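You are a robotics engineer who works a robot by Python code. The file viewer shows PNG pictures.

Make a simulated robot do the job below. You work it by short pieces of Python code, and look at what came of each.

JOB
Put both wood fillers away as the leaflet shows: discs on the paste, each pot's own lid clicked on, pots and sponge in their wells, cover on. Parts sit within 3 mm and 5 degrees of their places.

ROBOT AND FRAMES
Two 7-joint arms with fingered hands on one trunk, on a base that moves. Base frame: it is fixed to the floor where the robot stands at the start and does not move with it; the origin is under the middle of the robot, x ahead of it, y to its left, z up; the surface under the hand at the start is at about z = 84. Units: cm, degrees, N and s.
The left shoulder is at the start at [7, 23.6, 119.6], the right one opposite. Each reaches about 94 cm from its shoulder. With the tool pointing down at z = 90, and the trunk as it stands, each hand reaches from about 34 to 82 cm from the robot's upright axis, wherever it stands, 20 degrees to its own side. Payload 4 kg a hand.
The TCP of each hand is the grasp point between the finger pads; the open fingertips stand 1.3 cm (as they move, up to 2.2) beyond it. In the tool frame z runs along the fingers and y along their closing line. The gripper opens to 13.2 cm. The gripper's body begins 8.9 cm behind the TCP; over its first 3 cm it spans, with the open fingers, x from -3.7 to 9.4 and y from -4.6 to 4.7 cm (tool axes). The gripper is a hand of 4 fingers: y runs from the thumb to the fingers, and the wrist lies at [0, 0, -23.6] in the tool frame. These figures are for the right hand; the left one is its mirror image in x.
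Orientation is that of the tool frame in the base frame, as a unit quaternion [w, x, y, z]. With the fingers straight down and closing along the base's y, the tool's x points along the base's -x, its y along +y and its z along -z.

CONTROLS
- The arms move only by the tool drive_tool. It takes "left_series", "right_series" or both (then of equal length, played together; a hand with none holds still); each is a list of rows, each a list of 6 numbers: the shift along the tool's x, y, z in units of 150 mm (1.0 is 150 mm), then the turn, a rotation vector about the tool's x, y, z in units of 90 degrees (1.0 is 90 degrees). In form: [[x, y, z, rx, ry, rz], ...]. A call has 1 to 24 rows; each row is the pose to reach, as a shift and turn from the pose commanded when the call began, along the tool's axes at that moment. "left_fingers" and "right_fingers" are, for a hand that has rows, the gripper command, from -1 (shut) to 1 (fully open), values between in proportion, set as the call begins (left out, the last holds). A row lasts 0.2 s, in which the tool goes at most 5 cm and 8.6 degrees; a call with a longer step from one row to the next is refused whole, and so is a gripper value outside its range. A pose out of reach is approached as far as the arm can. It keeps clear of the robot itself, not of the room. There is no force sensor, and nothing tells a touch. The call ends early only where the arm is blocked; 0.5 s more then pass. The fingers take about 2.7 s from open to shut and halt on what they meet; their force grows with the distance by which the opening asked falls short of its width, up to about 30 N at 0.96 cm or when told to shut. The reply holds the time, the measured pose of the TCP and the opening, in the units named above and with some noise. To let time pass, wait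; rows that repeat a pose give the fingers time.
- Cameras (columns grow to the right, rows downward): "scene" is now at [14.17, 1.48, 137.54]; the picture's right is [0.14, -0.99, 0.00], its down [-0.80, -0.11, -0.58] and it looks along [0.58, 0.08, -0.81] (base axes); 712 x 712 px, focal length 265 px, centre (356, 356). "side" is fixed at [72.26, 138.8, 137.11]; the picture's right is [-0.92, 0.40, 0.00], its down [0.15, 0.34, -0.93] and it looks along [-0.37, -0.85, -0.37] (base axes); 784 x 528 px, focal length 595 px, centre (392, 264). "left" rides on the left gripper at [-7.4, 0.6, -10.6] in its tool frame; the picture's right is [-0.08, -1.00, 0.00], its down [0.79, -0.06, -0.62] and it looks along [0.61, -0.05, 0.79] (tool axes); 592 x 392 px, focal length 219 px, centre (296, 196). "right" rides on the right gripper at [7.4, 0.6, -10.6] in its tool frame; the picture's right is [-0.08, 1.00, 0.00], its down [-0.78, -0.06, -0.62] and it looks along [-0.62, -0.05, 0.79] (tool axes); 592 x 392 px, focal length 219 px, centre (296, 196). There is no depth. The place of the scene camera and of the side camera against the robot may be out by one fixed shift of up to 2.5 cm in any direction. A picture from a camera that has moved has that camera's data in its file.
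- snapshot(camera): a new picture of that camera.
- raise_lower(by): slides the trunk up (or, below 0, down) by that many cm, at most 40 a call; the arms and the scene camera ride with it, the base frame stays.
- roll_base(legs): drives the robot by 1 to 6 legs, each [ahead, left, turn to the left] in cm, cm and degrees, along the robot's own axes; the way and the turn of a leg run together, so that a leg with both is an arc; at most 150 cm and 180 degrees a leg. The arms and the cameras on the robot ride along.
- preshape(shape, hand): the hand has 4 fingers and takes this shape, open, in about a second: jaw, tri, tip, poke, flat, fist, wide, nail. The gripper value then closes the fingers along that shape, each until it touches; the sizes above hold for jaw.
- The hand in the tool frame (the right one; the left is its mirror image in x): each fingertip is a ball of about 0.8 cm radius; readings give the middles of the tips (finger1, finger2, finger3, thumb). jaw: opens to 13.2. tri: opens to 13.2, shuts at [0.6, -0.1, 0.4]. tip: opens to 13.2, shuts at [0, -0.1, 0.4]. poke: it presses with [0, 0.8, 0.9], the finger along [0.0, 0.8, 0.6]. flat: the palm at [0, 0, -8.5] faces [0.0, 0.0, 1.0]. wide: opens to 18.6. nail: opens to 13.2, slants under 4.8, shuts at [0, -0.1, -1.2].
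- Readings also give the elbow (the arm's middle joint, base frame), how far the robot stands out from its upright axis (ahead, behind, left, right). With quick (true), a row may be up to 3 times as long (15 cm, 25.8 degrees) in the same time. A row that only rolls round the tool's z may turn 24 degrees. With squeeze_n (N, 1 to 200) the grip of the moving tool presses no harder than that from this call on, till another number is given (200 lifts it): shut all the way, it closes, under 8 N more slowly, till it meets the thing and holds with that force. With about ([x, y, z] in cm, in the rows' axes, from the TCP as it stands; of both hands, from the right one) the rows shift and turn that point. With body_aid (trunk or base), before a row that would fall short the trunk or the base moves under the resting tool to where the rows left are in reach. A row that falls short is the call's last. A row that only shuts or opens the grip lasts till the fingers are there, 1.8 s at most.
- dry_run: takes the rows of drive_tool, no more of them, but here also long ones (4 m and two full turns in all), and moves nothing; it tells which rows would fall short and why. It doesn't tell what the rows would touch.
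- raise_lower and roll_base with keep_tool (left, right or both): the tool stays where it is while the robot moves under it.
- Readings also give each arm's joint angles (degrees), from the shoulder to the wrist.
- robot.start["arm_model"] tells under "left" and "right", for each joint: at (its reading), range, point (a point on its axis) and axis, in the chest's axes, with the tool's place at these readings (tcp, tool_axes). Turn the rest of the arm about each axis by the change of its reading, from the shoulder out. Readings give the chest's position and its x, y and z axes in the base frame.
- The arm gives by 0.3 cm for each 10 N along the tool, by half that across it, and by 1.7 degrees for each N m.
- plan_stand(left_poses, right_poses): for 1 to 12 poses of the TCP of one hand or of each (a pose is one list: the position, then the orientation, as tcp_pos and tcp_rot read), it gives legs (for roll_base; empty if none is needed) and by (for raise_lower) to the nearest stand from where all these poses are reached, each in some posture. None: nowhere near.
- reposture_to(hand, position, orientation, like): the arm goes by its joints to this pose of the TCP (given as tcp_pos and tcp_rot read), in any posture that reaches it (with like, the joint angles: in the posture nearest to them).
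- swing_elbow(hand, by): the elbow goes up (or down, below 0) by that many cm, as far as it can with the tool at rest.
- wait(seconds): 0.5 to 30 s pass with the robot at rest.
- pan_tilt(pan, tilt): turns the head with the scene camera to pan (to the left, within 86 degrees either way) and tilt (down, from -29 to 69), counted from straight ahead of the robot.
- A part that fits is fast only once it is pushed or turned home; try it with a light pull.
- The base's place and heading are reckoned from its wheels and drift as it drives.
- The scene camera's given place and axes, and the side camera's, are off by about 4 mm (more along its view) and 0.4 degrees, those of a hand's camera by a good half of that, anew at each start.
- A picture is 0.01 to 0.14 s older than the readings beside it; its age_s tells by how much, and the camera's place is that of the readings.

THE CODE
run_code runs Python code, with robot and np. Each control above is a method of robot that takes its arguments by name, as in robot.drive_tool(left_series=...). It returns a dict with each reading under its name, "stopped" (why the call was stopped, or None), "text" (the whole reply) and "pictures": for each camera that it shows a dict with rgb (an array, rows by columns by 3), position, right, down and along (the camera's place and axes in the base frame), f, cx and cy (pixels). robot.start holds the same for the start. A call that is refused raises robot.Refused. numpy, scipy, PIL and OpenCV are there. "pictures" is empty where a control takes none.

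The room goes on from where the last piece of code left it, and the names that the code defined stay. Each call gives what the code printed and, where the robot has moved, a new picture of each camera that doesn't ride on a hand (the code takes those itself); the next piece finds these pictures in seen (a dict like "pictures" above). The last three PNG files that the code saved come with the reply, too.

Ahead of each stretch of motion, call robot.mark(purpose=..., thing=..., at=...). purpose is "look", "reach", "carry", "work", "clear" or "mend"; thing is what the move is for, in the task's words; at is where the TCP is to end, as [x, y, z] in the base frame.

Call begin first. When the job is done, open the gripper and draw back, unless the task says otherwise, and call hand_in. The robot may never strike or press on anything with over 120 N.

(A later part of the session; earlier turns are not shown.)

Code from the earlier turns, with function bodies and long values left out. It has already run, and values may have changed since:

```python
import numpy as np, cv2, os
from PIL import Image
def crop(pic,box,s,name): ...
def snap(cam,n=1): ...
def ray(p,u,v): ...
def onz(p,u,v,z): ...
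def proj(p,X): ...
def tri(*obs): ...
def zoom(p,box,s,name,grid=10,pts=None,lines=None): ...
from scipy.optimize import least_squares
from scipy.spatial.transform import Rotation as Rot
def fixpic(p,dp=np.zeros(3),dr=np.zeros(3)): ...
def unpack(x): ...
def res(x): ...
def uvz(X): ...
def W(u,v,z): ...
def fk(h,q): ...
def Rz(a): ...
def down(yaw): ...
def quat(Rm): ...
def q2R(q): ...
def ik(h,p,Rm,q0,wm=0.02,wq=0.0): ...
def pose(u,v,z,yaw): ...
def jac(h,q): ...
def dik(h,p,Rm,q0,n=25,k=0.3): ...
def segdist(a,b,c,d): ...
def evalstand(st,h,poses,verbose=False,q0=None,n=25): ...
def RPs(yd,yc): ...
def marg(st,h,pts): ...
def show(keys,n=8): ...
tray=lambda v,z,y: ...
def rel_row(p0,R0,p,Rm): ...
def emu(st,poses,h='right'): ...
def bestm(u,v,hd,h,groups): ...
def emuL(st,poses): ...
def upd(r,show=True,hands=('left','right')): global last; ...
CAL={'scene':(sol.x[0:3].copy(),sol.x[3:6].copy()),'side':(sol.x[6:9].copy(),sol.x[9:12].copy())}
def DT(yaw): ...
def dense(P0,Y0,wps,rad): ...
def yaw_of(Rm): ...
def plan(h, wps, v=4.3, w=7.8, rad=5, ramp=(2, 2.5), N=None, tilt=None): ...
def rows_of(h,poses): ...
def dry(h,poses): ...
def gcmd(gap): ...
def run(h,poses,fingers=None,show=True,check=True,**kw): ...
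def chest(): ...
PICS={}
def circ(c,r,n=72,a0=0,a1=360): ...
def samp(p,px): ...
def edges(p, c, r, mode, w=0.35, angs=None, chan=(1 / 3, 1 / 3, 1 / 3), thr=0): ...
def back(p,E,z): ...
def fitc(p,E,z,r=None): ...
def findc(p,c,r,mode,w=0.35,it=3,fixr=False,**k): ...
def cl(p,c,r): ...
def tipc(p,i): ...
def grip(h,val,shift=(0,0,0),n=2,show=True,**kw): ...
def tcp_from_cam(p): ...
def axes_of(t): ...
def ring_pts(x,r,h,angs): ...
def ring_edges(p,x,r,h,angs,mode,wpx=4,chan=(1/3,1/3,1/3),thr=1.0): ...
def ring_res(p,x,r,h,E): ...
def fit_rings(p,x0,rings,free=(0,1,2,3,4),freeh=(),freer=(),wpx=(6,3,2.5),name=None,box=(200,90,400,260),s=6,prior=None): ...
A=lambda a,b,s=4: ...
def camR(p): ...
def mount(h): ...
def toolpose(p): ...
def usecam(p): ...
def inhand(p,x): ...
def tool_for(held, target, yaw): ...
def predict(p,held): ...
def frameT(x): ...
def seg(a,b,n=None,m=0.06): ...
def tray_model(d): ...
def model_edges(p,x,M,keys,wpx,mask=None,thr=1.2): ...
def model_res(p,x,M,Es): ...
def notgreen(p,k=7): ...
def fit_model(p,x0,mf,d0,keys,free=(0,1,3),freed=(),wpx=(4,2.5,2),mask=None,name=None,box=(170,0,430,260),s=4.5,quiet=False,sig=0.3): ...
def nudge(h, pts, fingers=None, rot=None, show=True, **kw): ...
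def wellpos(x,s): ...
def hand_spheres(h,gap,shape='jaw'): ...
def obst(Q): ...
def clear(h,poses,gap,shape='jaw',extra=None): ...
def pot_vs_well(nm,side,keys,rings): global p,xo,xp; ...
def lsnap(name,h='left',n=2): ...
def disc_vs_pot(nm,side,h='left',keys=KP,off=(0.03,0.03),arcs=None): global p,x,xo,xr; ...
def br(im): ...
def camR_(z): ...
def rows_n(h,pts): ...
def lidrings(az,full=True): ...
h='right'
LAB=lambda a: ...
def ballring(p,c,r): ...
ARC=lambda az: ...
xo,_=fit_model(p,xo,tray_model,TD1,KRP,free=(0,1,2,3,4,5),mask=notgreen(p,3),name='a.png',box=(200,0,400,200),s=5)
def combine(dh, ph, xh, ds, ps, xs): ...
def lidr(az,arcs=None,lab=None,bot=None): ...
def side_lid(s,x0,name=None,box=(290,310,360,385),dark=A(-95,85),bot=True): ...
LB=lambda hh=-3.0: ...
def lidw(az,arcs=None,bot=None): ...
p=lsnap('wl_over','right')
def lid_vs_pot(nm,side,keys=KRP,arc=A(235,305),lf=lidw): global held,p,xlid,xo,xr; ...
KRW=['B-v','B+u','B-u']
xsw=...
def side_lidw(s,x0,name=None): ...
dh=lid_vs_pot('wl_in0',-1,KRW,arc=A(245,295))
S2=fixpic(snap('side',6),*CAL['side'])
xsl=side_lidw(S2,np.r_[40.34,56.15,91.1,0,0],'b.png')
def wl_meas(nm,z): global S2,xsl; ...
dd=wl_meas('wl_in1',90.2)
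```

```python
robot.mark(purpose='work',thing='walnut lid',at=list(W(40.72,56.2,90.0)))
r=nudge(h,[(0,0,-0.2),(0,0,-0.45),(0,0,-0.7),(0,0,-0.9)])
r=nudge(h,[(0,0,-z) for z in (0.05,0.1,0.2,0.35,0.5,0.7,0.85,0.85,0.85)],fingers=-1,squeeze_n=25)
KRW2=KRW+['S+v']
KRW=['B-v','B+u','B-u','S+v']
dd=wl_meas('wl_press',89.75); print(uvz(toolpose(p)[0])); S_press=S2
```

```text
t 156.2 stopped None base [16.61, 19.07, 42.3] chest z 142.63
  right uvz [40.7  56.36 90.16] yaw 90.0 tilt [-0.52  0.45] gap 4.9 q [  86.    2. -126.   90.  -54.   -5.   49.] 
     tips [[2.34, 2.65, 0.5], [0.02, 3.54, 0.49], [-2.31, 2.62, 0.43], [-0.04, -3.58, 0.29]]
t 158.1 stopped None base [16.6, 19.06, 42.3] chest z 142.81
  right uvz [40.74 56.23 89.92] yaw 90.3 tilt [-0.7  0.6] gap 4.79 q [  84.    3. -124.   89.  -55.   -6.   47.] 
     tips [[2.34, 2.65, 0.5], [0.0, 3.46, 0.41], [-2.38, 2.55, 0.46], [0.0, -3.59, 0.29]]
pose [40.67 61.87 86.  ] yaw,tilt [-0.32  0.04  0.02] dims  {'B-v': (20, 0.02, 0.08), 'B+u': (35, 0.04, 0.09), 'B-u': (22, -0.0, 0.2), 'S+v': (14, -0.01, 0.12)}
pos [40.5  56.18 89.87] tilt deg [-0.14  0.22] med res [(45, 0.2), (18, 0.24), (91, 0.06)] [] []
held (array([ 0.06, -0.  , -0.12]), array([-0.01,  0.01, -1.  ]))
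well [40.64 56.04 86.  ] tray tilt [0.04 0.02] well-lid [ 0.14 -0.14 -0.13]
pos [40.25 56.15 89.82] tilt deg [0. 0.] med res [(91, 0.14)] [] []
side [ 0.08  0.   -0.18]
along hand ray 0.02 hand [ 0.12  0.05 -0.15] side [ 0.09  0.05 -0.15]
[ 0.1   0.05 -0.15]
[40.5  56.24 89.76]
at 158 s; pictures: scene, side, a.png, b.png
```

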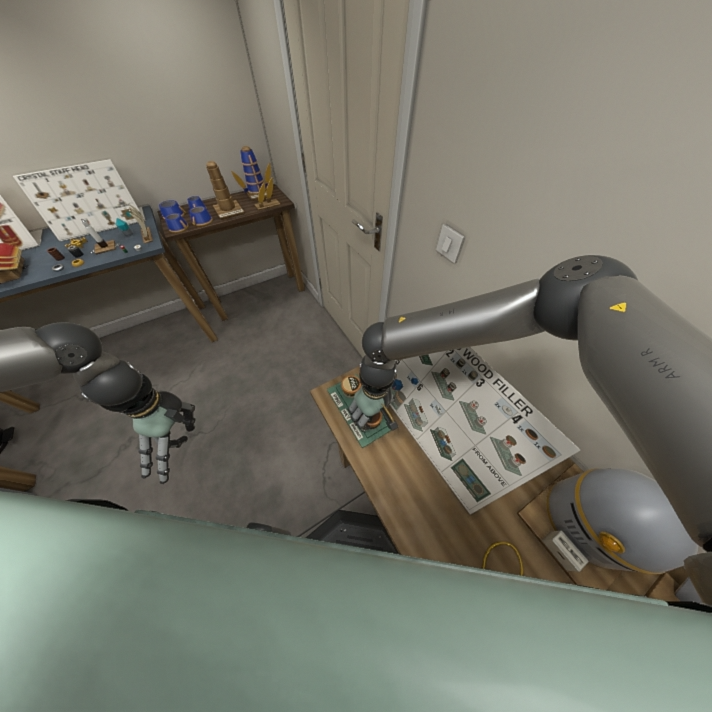

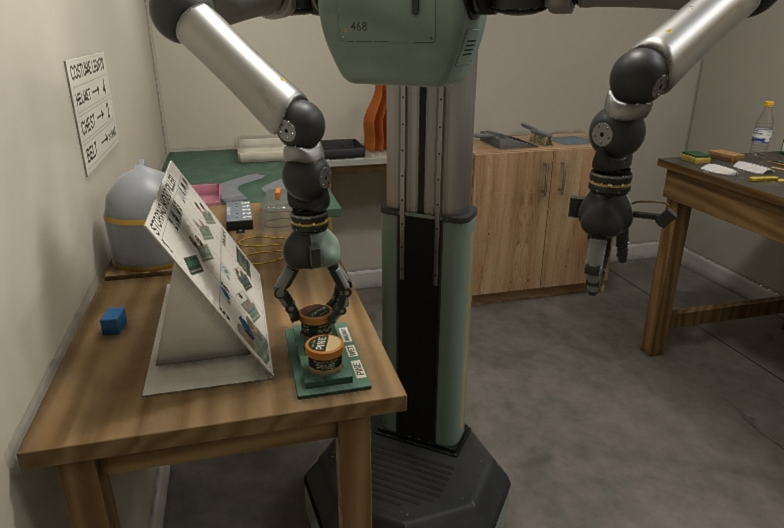

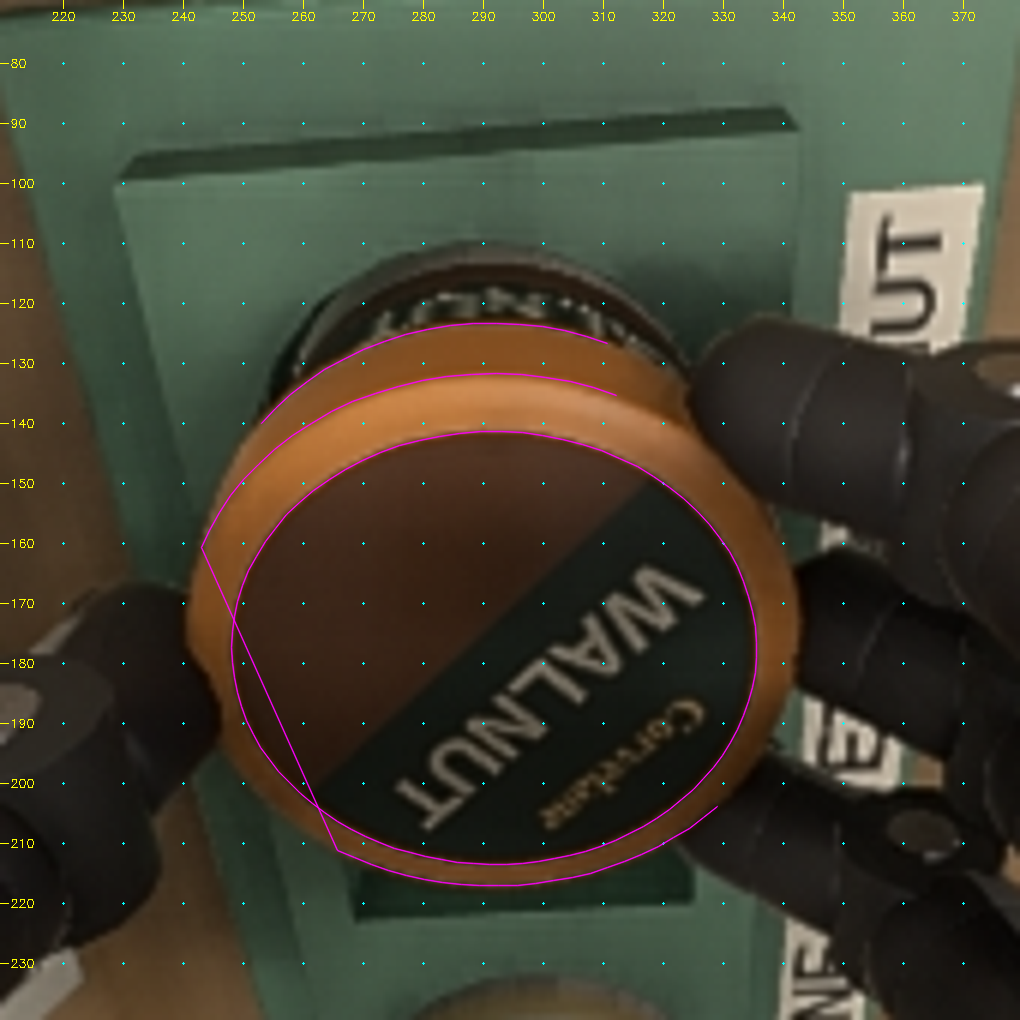

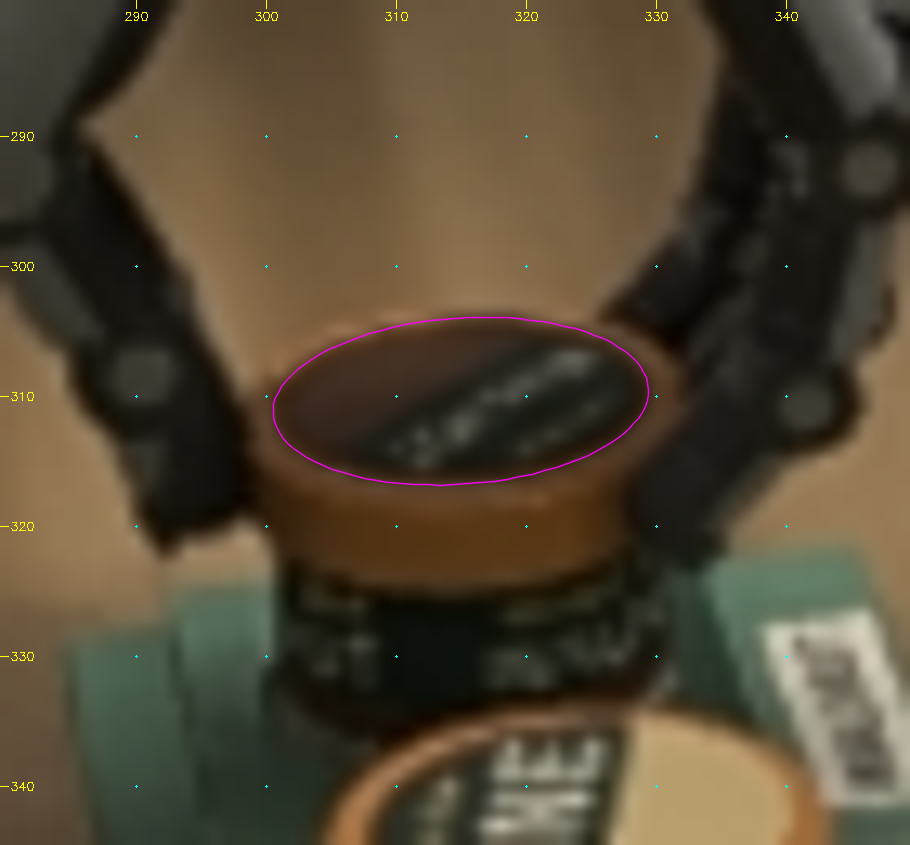

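```python
r=nudge(h,[(0,0,0.4),(0,0,0.8),(0.03,-0.03,1.15),(0.08,-0.08,1.45),(0.1,-0.12,1.65),(0.1,-0.12,1.65)])
dd=wl_meas('wl_pull',90.2); print(uvz(toolpose(p)[0]))
a=Image.fromarray(S_press['rgb']).crop((285,290,345,350)).resize((600,600),Image.BICUBIC); b=Image.fromarray(S2['rgb']).crop((285,290,345,350)).resize((600,600),Image.BICUBIC)
im=np.concatenate([np.array(a),np.array(b)],1); im=np.clip(im*2.0,0,255).astype(np.uint8); im[::50,:,0]=200; Image.fromarray(im).save('b.png')
```

```text
t 159.4 stopped None base [16.6, 19.07, 42.3] chest z 142.81
  right uvz [40.83 56.04 90.56] yaw 90.2 tilt [-0.36  0.46] gap 4.73 q [  85.    4. -123.   91.  -56.   -6.   48.] 
     tips [[2.34, 2.65, 0.5], [0.05, 3.52, 0.52], [-2.38, 2.55, 0.46], [0.0, -3.59, 0.29]]
pose [40.8  61.89 85.98] yaw,tilt [-0.38  0.04  0.05] dims  {'B-v': (20, -0.0, 0.11), 'B+u': (32, -0.01, 0.11), 'B-u': (21, 0.01, 0.33), 'S+v': (13, -0.04, 0.13)}
pos [40.84 55.93 90.26] tilt deg [-0.73 -1.89] med res [(45, 0.24), (18, 0.23), (91, 0.07)] [] []
held (array([0.06, 0.02, 0.11]), array([ 0.03,  0.02, -1.  ]))
well [40.76 56.06 85.99] tray tilt [0.04 0.05] well-lid [-0.07  0.13 -0.54]
pos [40.45 56.15 90.35] tilt deg [0. 0.] med res [(91, 0.38)] [] []
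side [-0.11  0.   -0.71]
along hand ray 0.02 hand [-0.09  0.32 -0.55] side [-0.08  0.31 -0.55]
[-0.09  0.32 -0.55]
[40.86 55.99 90.37]
at 159 s; pictures: scene, side, a.png, b.png
```

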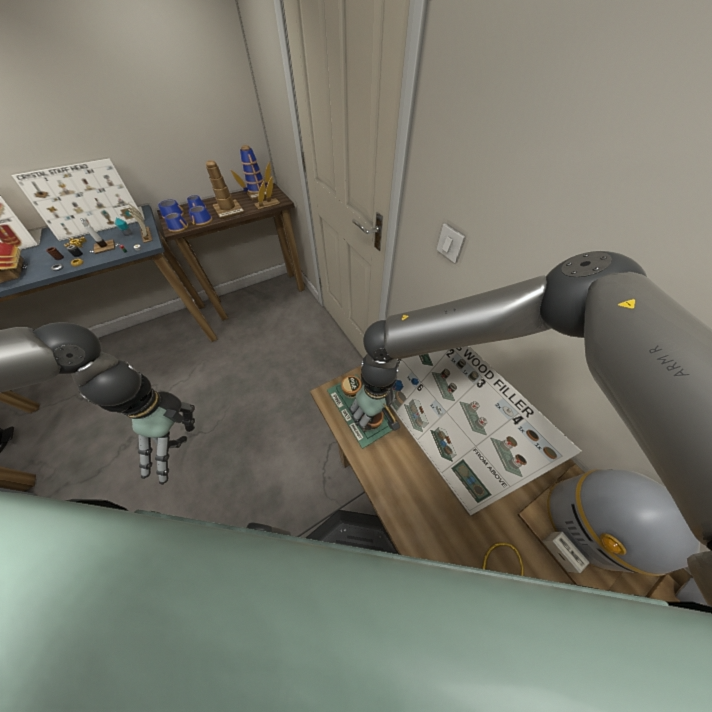

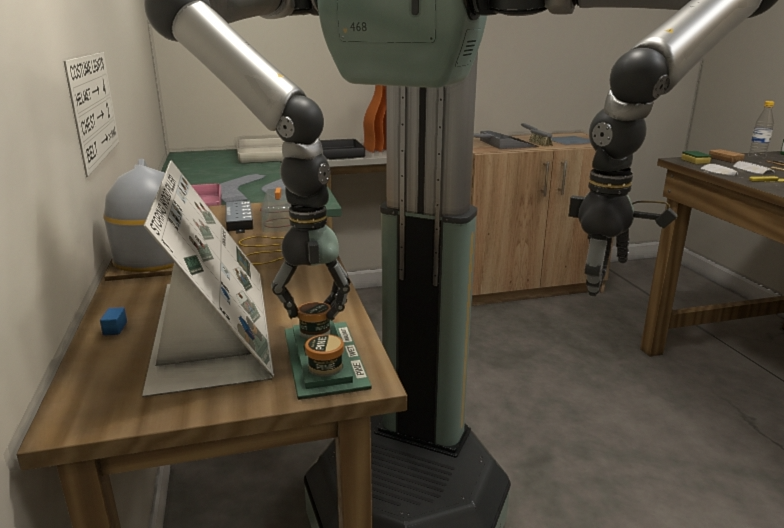

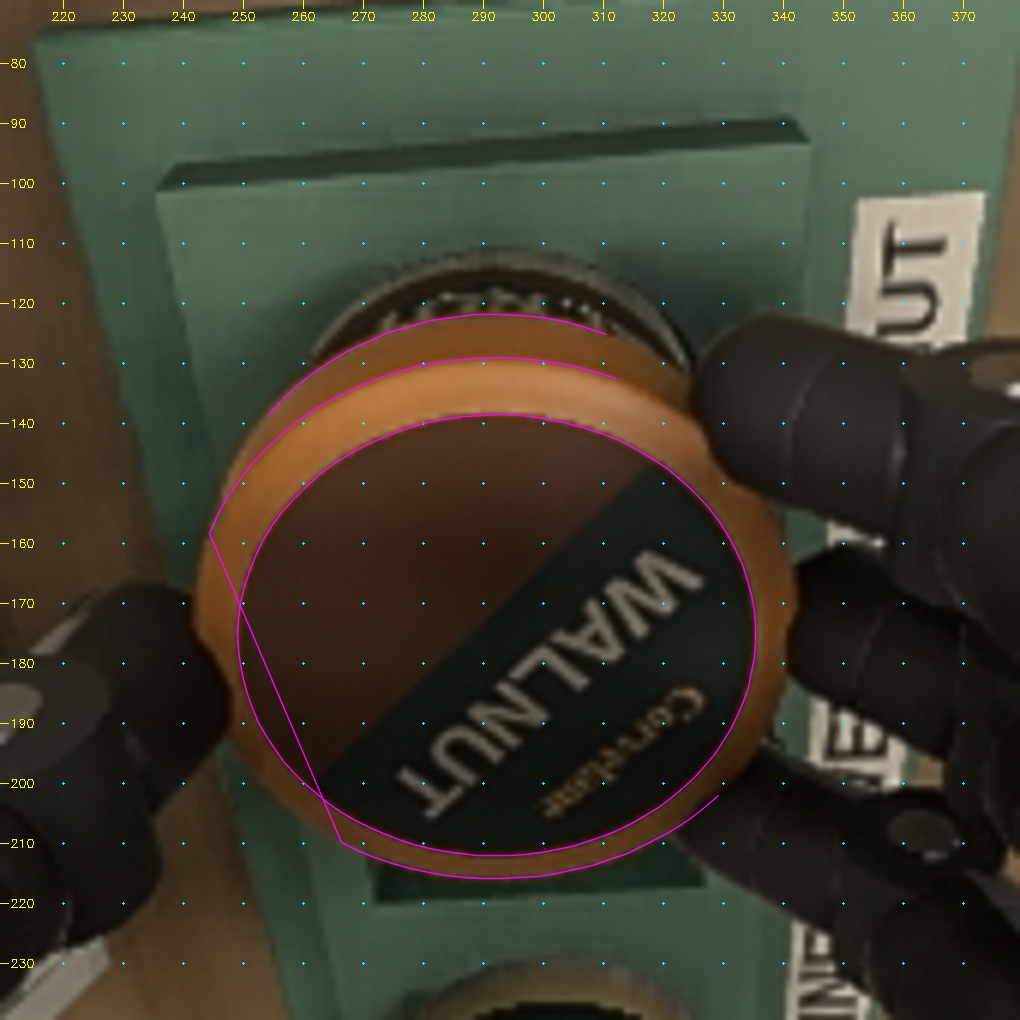

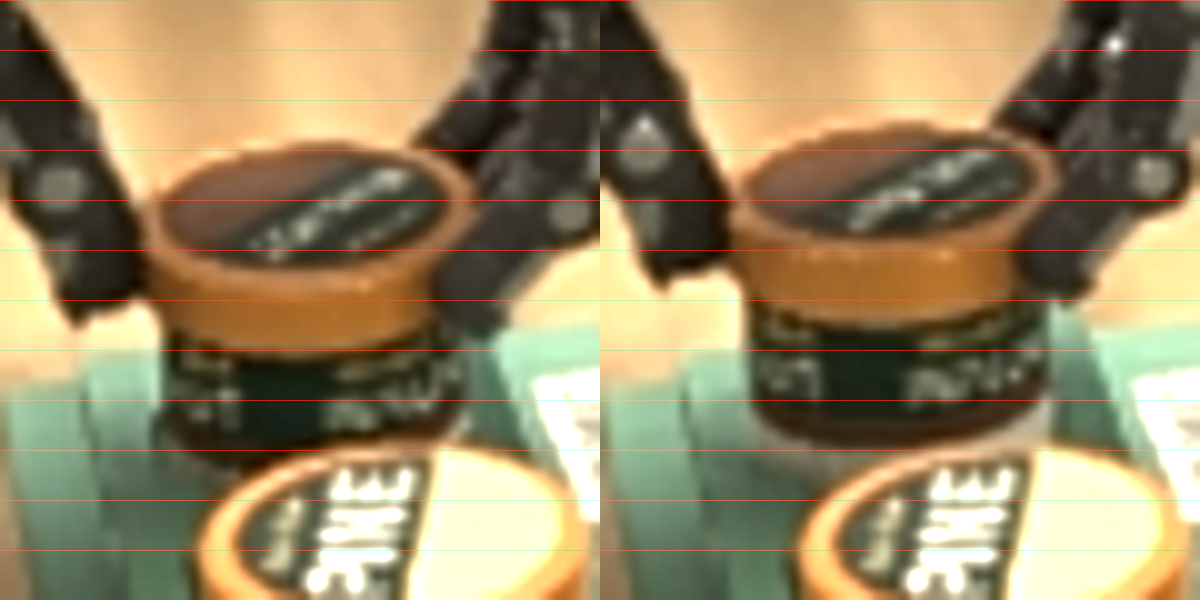

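```python
r=nudge(h,[(-0.02,0.02,-0.25),(-0.02,0.02,-0.5),(-0.02,0.02,-0.5)],show=False)
robot.mark(purpose='clear',thing='walnut lid',at=list(W(40.7,56.1,97)))
r=grip(h,gcmd(7.0),(0,0,0),n=6)
dd=wl_meas('wl_rel',89.8); print(uvz(toolpose(p)[0]))
```

```text
t 162.6 stopped None base [16.6, 19.07, 42.3] chest z 142.82
  right uvz [41.01 56.24 90.07] yaw 90.1 tilt [-0.29  0.55] gap 7.09 q [  84.    3. -124.   90.  -56.   -6.   48.] 
     tips [[2.3, 4.28, 0.58], [0.04, 4.41, 0.66], [-2.34, 4.23, 0.56], [-0.06, -4.5, 0.42]]
pose [40.75 61.91 86.05] yaw,tilt [-0.3   0.06  0.18] dims  {'B-v': (20, 0.04, 0.11), 'B+u': (33, -0.02, 0.06), 'B-u': (39, -0.03, 0.18), 'S+v': (14, 0.04, 0.1)}
pos [40.8  56.09 89.95] tilt deg [0.07 0.34] med res [(45, 0.17), (18, 0.18), (91, 0.07)] [] []
held (array([0.  , 0.  , 0.06]), array([-0.01,  0.  , -1.  ]))
well [40.72 56.08 86.07] tray tilt [0.06 0.18] well-lid [-0.08 -0.01 -0.14]
pos [40.47 56.15 89.9 ] tilt deg [0. 0.] med res [(91, 0.06)] [] []
side [-0.13  0.   -0.26]
along hand ray 0.03 hand [-0.1   0.18 -0.17] side [-0.11  0.19 -0.16]
[-0.11  0.19 -0.16]
[40.8  56.09 90.01]
at 163 s; pictures: scene, side, a.png, b.png
```

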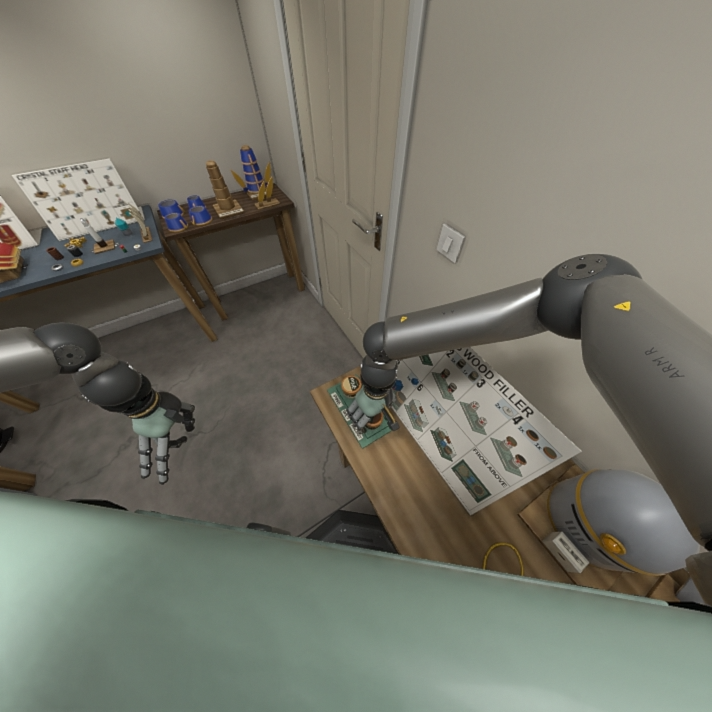

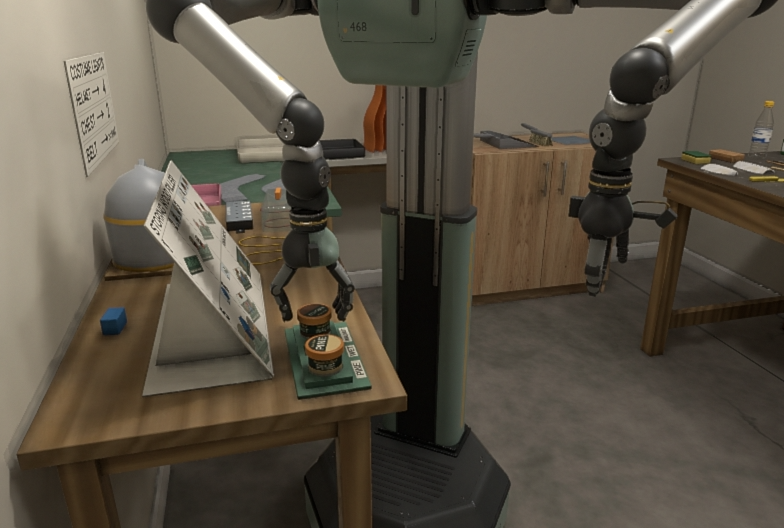

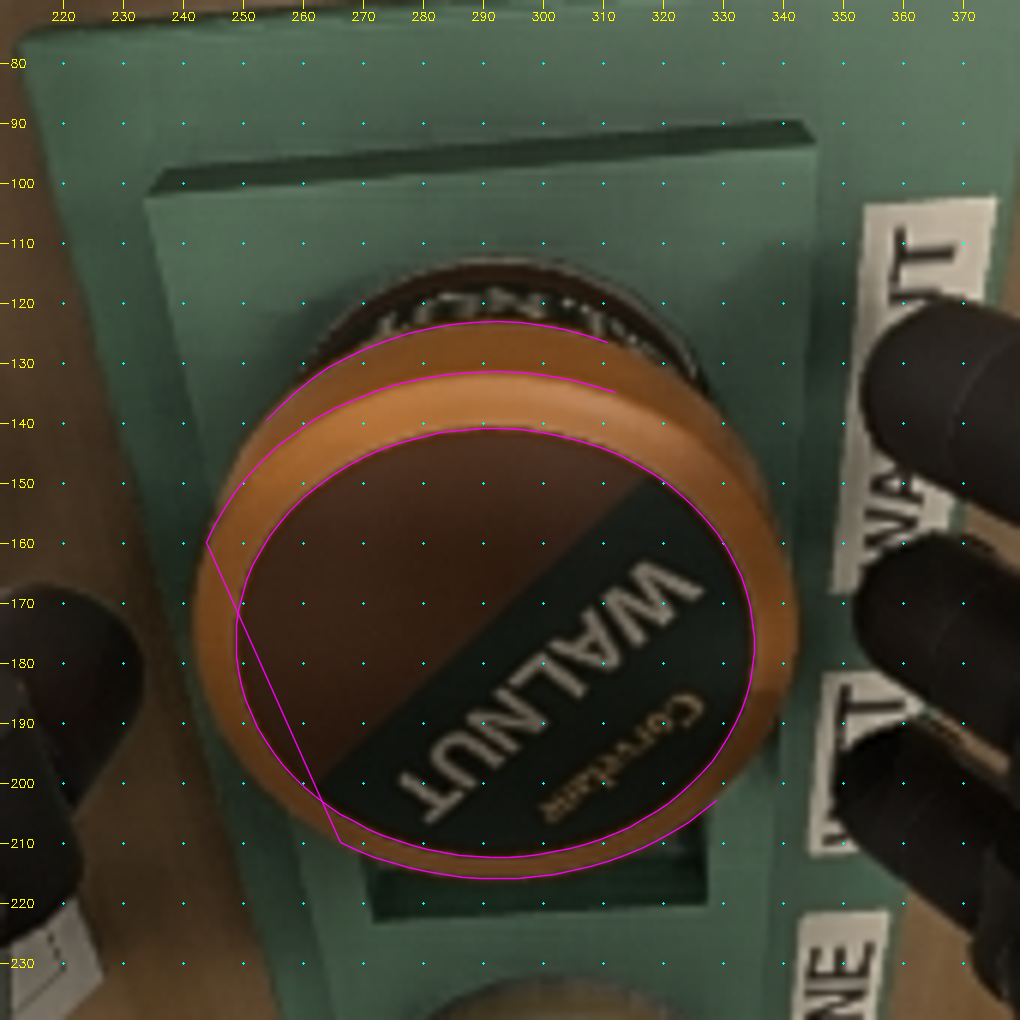

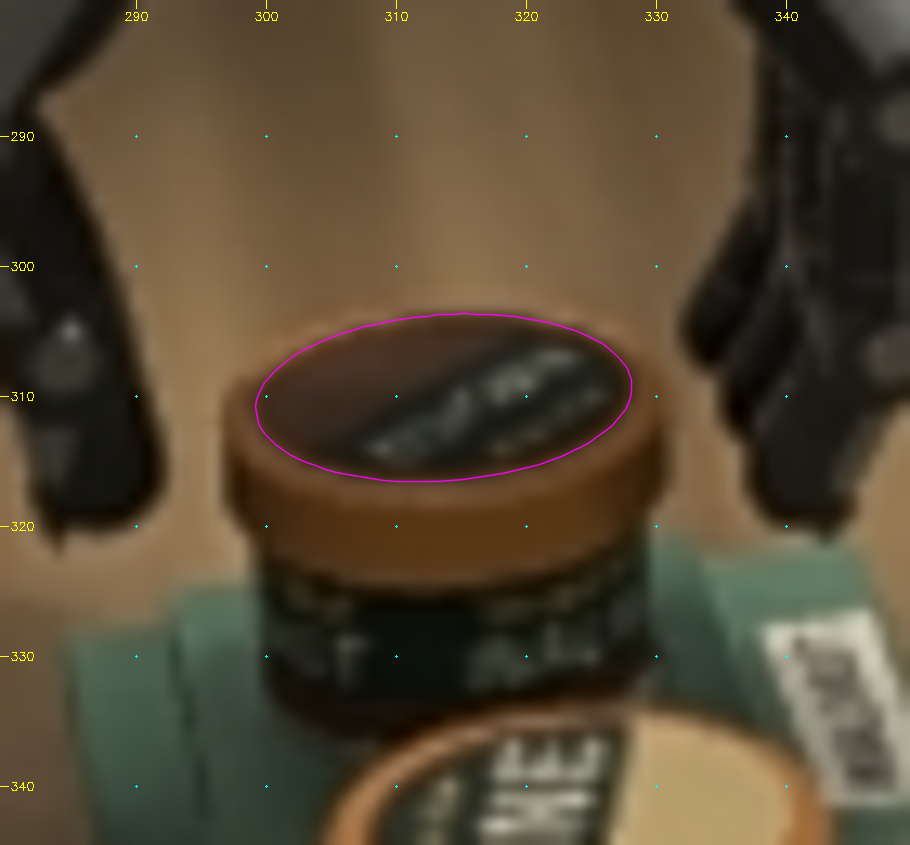

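```python
s=fixpic(snap('side',8),*CAL['side']); S_sp=s
zoom(s,(90,295,140,345),20,'a.png',grid=5)
pw=dict(PICS['wl_hover']); pw['rgb']=np.clip(pw['rgb']*1.8,0,255).astype(np.uint8); zoom(pw,(0,0,140,110),8,'b.png')
```

```text
at 163 s; pictures: a.png, b.png
```

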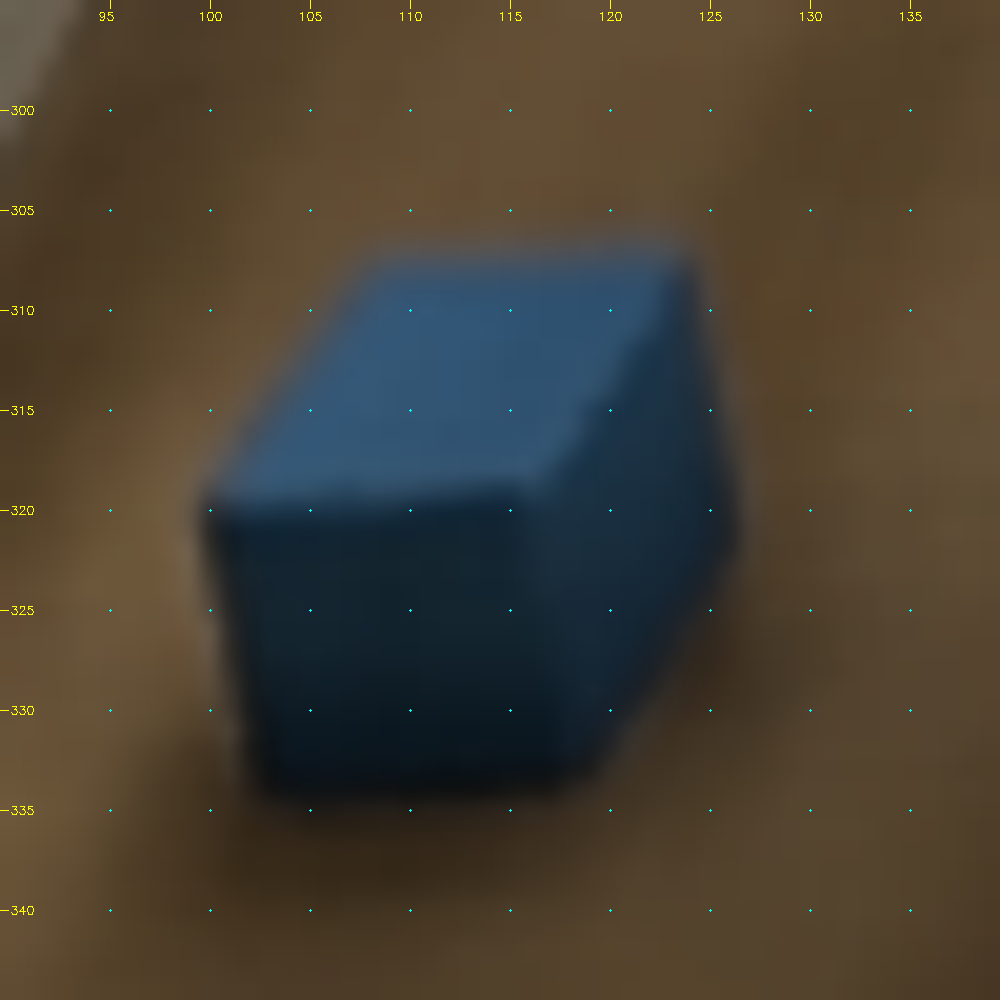

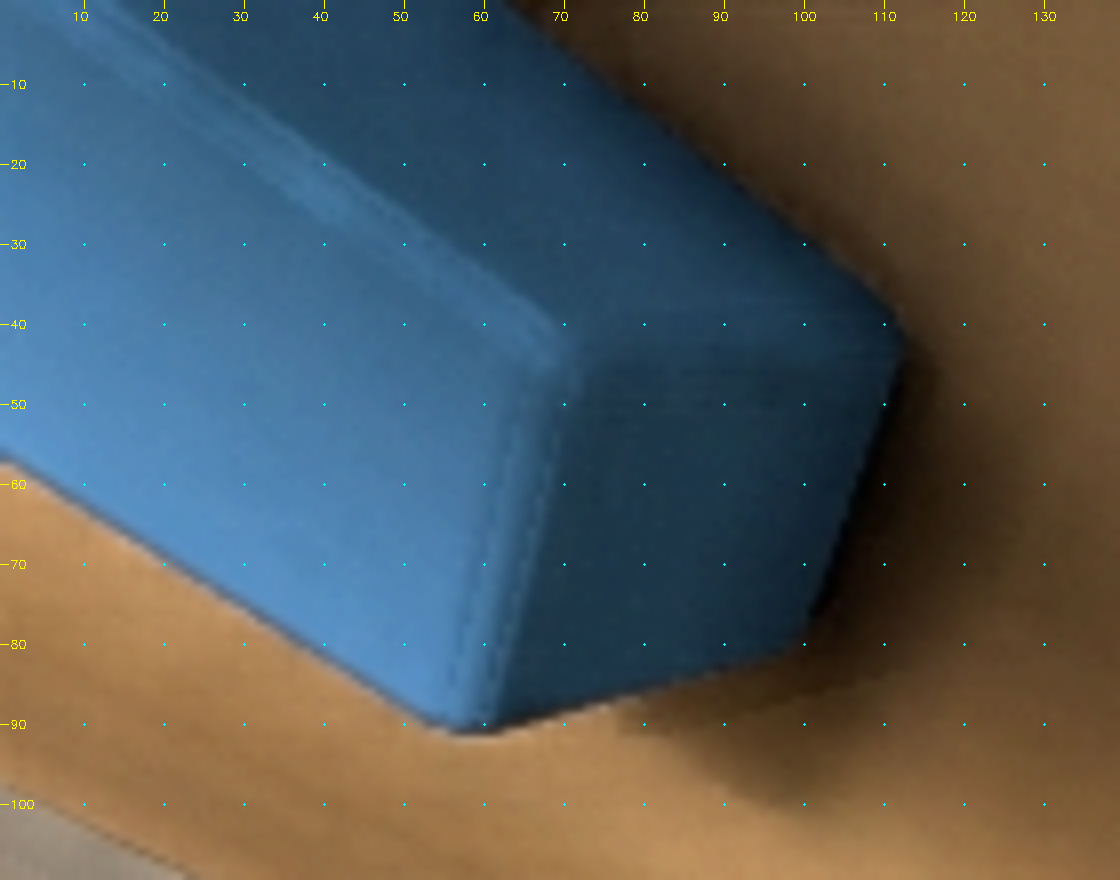

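```python
def boxpt(x,dm,sg):
    o,Rm=frameT(x); return o+Rm@(np.array([sg[0]*dm[0]/2,sg[1]*dm[1]/2,-dm[2]*sg[2]]))
# sg: (side u, side v, 1=bottom); x: top centre; yaw 0 = long axis along v
obsS=[((1,1,0),(99.4,319.4)),((-1,1,0),(116.0,318.5)),((1,-1,0),(108,307.5)),((-1,-1,0),(124,306.8)),((1,1,1),(102.2,334.8)),((-1,1,1),(118.6,334.0)),((-1,-1,1),(126.8,322.2))]
obsH=[((-1,1,0),(70,43)),((1,1,0),(57.5,93)),((-1,1,1),(113,41)),((1,1,1),(100,80.5))]
def f(z):
    x=np.r_[z[0],z[1],83.8+z[5],z[2],0,0]; dm=z[3:6]; off=W(z[6],z[7],0.15)
    o=[(proj(S_sp,(boxpt(x,dm,g)+off)[None])[0]-q)/0.4 for g,q in obsS]+[(proj(PICS['wl_hover'],boxpt(x,dm,g)[None])[0]-q)/1.5 for g,q in obsH]
    return np.r_[np.concatenate(o),(z[6]+0.5)/0.3,(z[7]-0.1)/0.3]
so=least_squares(f,[75.3,41.8,-0.1,3,5,2.8,-0.4,0]); print(so.x,np.degrees(so.x[2]),np.abs(so.fun).max()); zs=so.x
ysp=np.degrees(zs[2])
pl=plan(h,[(40.8,56.1,97,90),(48,52,108,80),(58,46,117.5,62),(75,42.3,117.5,40),(75.2,zs[1],97,35),(zs[0],zs[1],90.5,ysp)],v=4.4,rad=6,ramp=(3,3))
print(len(pl),dry(h,pl)); clear(h,pl,7.0,'tip')
```

```text
[75.56 41.93 -0.15  2.83  4.66  3.1  -0.5   0.04] -8.38021831636126 0.9682555662047699
24 every row is in reach
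{'leaflet': (2.4, 14, 11), 'prop': (8.0, 18, 15), 'wall': (0.8, 23, 17), 'helmet': (17.6, 21, 6), 'plate': (30.4, 23, 21)} min joint margin 9
at 163 s; pictures: scene, side
```

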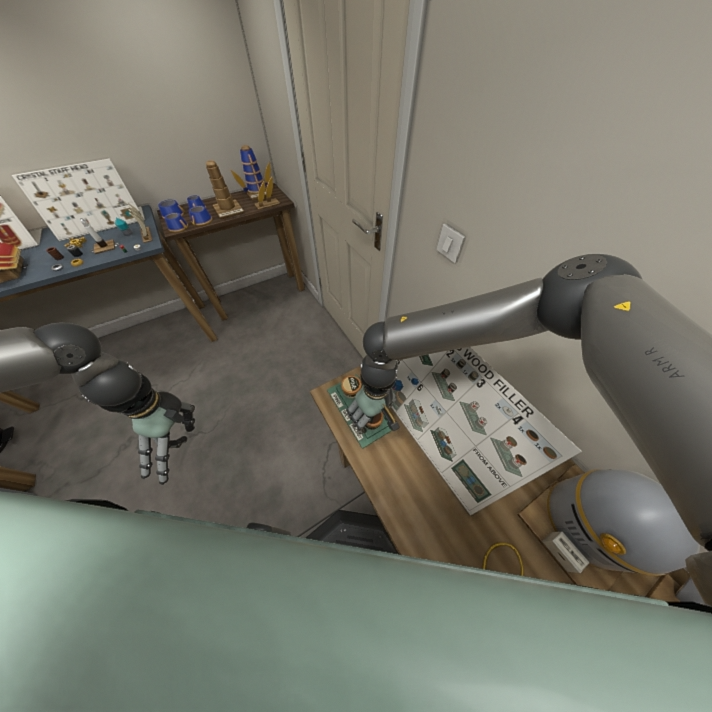

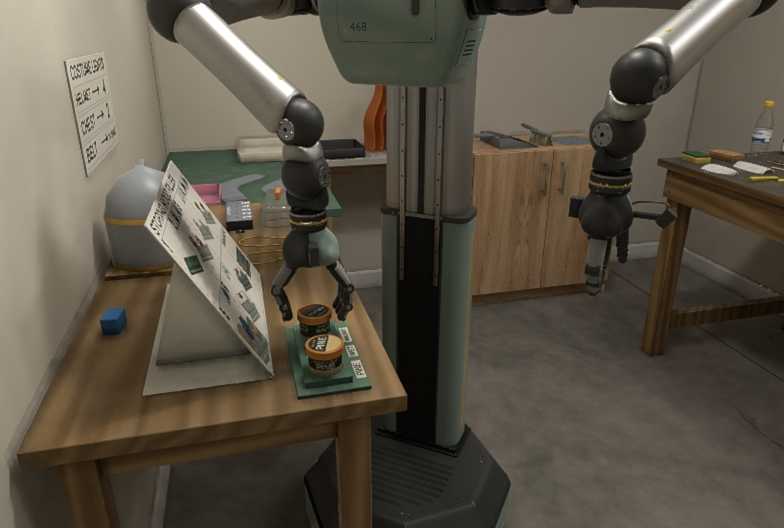

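```python
LEAN=8.0
def leanR(Rm,a):  # lean the hand's body toward its camera side (+x) by a degrees
    return Rm@Rot.from_rotvec([0,-np.radians(a),0]).as_matrix()
print(uvz(leanR(DT(0),8)@np.array([0,0,-10.])))
pl=plan(h,[(40.8,56.1,97,90),(48,52,108,80),(58,46,117.5,62),(75,42.3,117.5,38),(75.3,zs[1],98,30),(zs[0],zs[1],90.2,ysp)],v=4.3,w=7.2,rad=6,ramp=(3,3))
n=len(pl); f_=np.clip((np.arange(n)-(n-10))/8,0,1)
pl=[(p_,leanR(R_,LEAN*k)) for (p_,R_),k in zip(pl,f_)]
print(n,dry(h,pl)); clear(h,pl,7.0,'tip')
print(max(np.degrees(Rot.from_matrix(a[1].T@b[1]).magnitude()) for a,b in zip(pl[:-1],pl[1:])))
```

```text
[-1.39  0.    9.9 ]
24 every row is in reach
{'leaflet': (2.0, 17, 15), 'prop': (7.5, 18, 15), 'wall': (1.9, 18, 17), 'helmet': (17.6, 20, 6), 'plate': (30.2, 23, 21)} min joint margin 10
7.1728431233829415
at 163 s; pictures: scene, side
```

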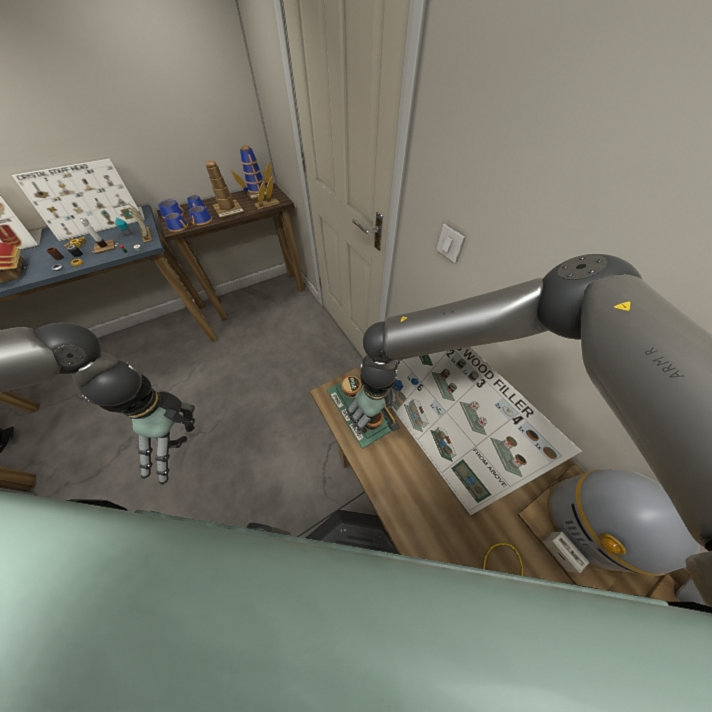

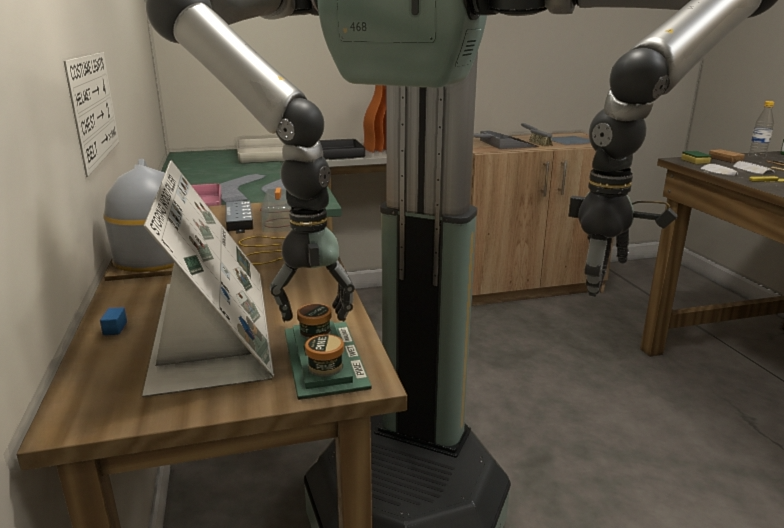

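```python
robot.mark(purpose='reach',thing='sponge',at=list(W(zs[0],zs[1],87.0)))
pl=plan(h,[(40.8,56.1,97,90),(48,52,108,80),(58,46,117.5,62),(75,42.3,117.5,42),(75.2,zs[1],97,38),(zs[0],zs[1],90.2,ysp)],v=4.3,w=7.6,rad=6,ramp=(3,2.5))
n=len(pl); f_=np.clip((np.arange(n)-(n-9))/7,0,1)
pl=[(p_,leanR(R_,LEAN*k)) for (p_,R_),k in zip(pl,f_)]
print(n,dry(h,pl)); clear(h,pl,7.0,'tip')
r=upd(robot.preshape(shape='tip',hand='right'),True,(h,))
r=run(h,pl,fingers=gcmd(6.9))
p=lsnap('sp_hover','right')
Image.fromarray(p['rgb']).resize((1184,784),Image.BICUBIC).save('c.png')
```

```text
25 every row is in reach
{'leaflet': (2.1, 15, 11), 'prop': (7.2, 19, 15), 'wall': (1.9, 19, 17), 'helmet': (17.6, 22, 6), 'plate': (30.1, 24, 21)} min joint margin 10
t 163.5 stopped None base [16.6, 19.07, 42.3] chest z 142.82
  right uvz [41.01 56.24 90.07] yaw 90.1 tilt [-0.29  0.55] gap 13.06 q [  84.    3. -124.   90.  -56.   -6.   47.] 
     tips [[2.31, 10.04, -0.99], [0.05, 7.28, 0.42], [-2.32, 9.94, -0.97], [0.0, -7.35, 0.43]]
t 170.0 stopped None base [16.6, 19.07, 42.3] chest z 142.85
  right uvz [75.43 42.1  89.9 ] yaw -8.4 tilt [ 7.66 -1.24] gap 6.81 q [  80.   43. -116.   82.  -58.  -10.   99.] 
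     tips [[2.35, 10.29, -1.15], [-0.05, 4.22, 0.5], [-2.31, 10.33, -1.29], [0.05, -4.44, 0.25]]
at 170 s; pictures: scene, side, c.png
```

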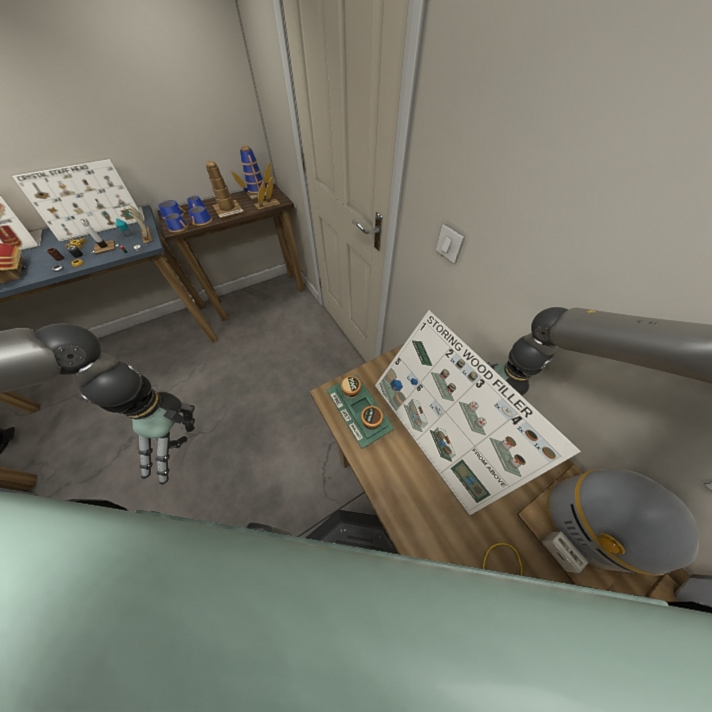

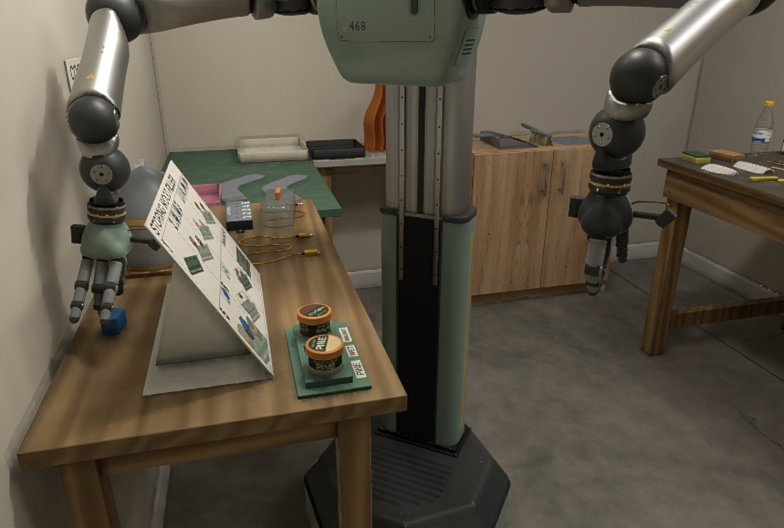

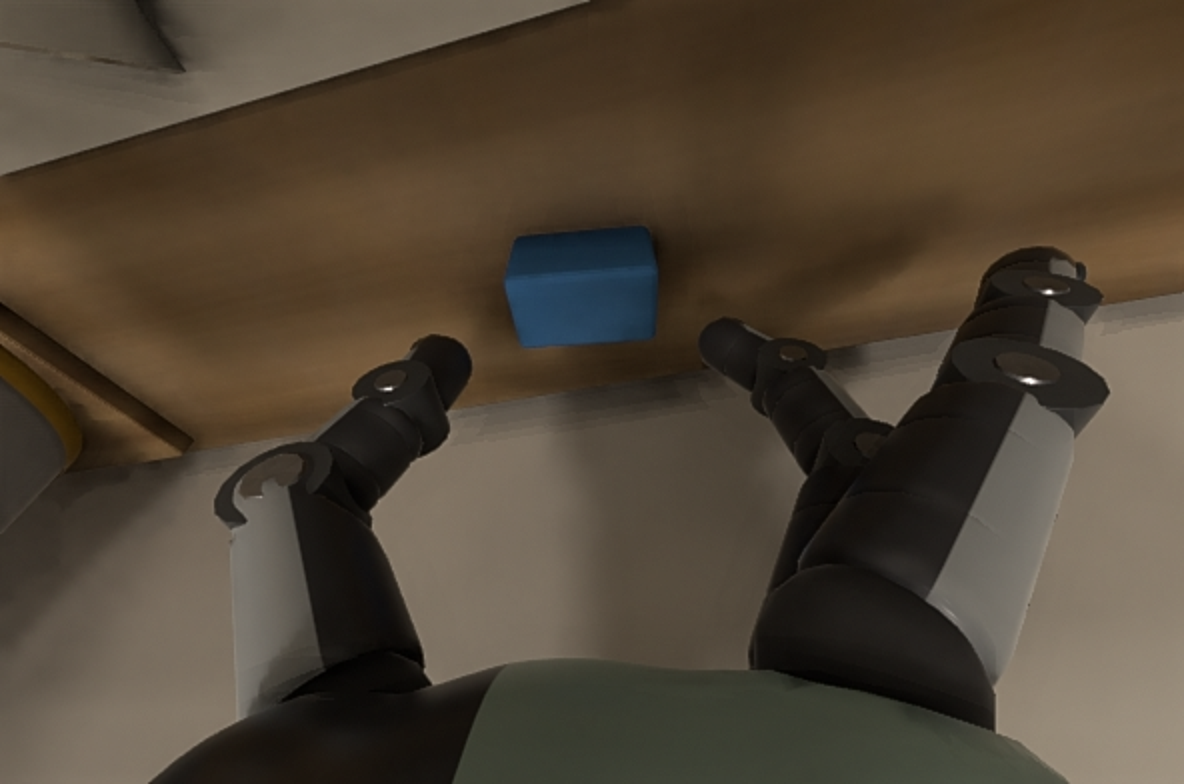

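```python
print({k:uvz(np.array(v)) for k,v in last.items() if 'elbow' in k})
def sp_model(d):
    a,b,c=d[0]/2,d[1]/2,d[2]; M={}
    P=lambda su,sv,z:(su*a,sv*b,-c*z)
    for nm,z in (('T',0),('B',1)):
        M[nm+'-u']=seg(P(-1,-1,z),P(-1,1,z),14,0.12); M[nm+'+u']=seg(P(1,-1,z),P(1,1,z),14,0.12)
        M[nm+'-v']=seg(P(-1,-1,z),P(1,-1,z),10,0.15); M[nm+'+v']=seg(P(-1,1,z),P(1,1,z),10,0.15)
    for su,nu in ((-1,'-'),(1,'+')):
        for sv,nv in ((-1,'-'),(1,'+')): M['V'+nu+nv]=seg(P(su,sv,0),P(su,sv,1),8,0.2)
    return M
KS=['T+u','T-v','T+v','T-u','B-u','V--','V-+']
xs_=np.r_[zs[0],zs[1],86.85,zs[2],0,0]
xs1,ds1=fit_model(p,xs_,sp_model,[2.9,4.8,3.0],KS,free=(0,1,3),freed=(0,1,2),wpx=(8,5,3,2),name='a.png',box=(230,95,350,190),s=9)
print(uvz(toolpose(p)[0]))
```

```text
{'left_elbow': array([-25.75,  65.1 , 141.42]), 'right_elbow': array([ 70.15,  19.25, 137.11])}
pose [75.51 42.06 86.85] yaw,tilt [-7.68  0.    0.  ] dims [3.03 5.   2.8 ] {'T+u': (14, -0.01, 0.1), 'T-v': (10, 0.15, 0.15), 'T+v': (10, -0.3, 0.3), 'T-u': (14, -0.12, 0.14), 'B-u': (14, -0.0, 0.09), 'V--': (8, 0.9, 0.9), 'V-+': (8, -0.44, 0.44)}
[75.32 42.15 89.75]
at 170 s; pictures: a.png
```

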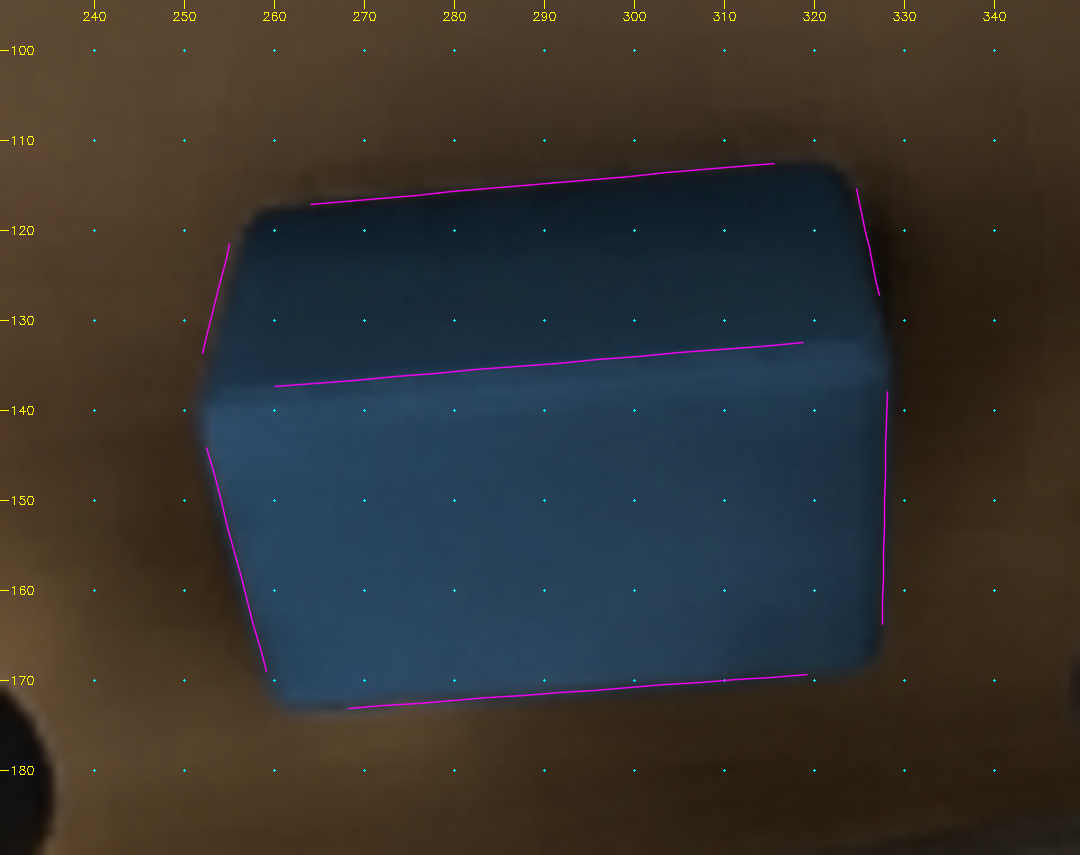

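```python
d=np.array([0.13,0.0,-3.08])
r=nudge(h,[d*[.6,.6,.4],d*[1,1,.75],d*[1,1,.93],d],rot=np.array([0,0,np.radians(0.7)]))
p=lsnap('sp_down','right')
KS=['T+u','T-v','T+v','T-u','B-u']
xs2,_=fit_model(p,xs1,sp_model,ds1,KS,free=(0,1,2,3),wpx=(6,4,3,2),name='a.png',box=(200,100,380,230),s=6)
pt,Rt=toolpose(p); print(uvz(pt),'tips',[uvz(pt+Rt@t)-xs2[:3] for t in p['tips'][[1,3]]])
```

```text
t 171.1 stopped None base [16.6, 19.07, 42.3] chest z 142.85
  right uvz [75.36 42.19 86.77] yaw -7.7 tilt [ 7.67 -1.31] gap 6.81 q [  77.   41. -117.   77.  -54.  -10.   97.] 
     tips [[2.35, 10.29, -1.15], [-0.05, 4.22, 0.5], [-2.31, 10.33, -1.29], [0.05, -4.44, 0.25]]
pose [75.49 41.97 87.06] yaw,tilt [-7.72  0.    0.  ] dims  {'T+u': (14, 0.34, 0.34), 'T-v': (10, -0.07, 0.07), 'T+v': (10, 0.16, 0.18), 'T-u': (14, -0.34, 0.34), 'B-u': (14, 0.08, 0.1)}
[75.49 42.07 86.77] tips [array([ 0.68,  4.27, -0.79]), array([-0.61, -4.29, -0.53])]
at 171 s; pictures: scene, side, a.png
```

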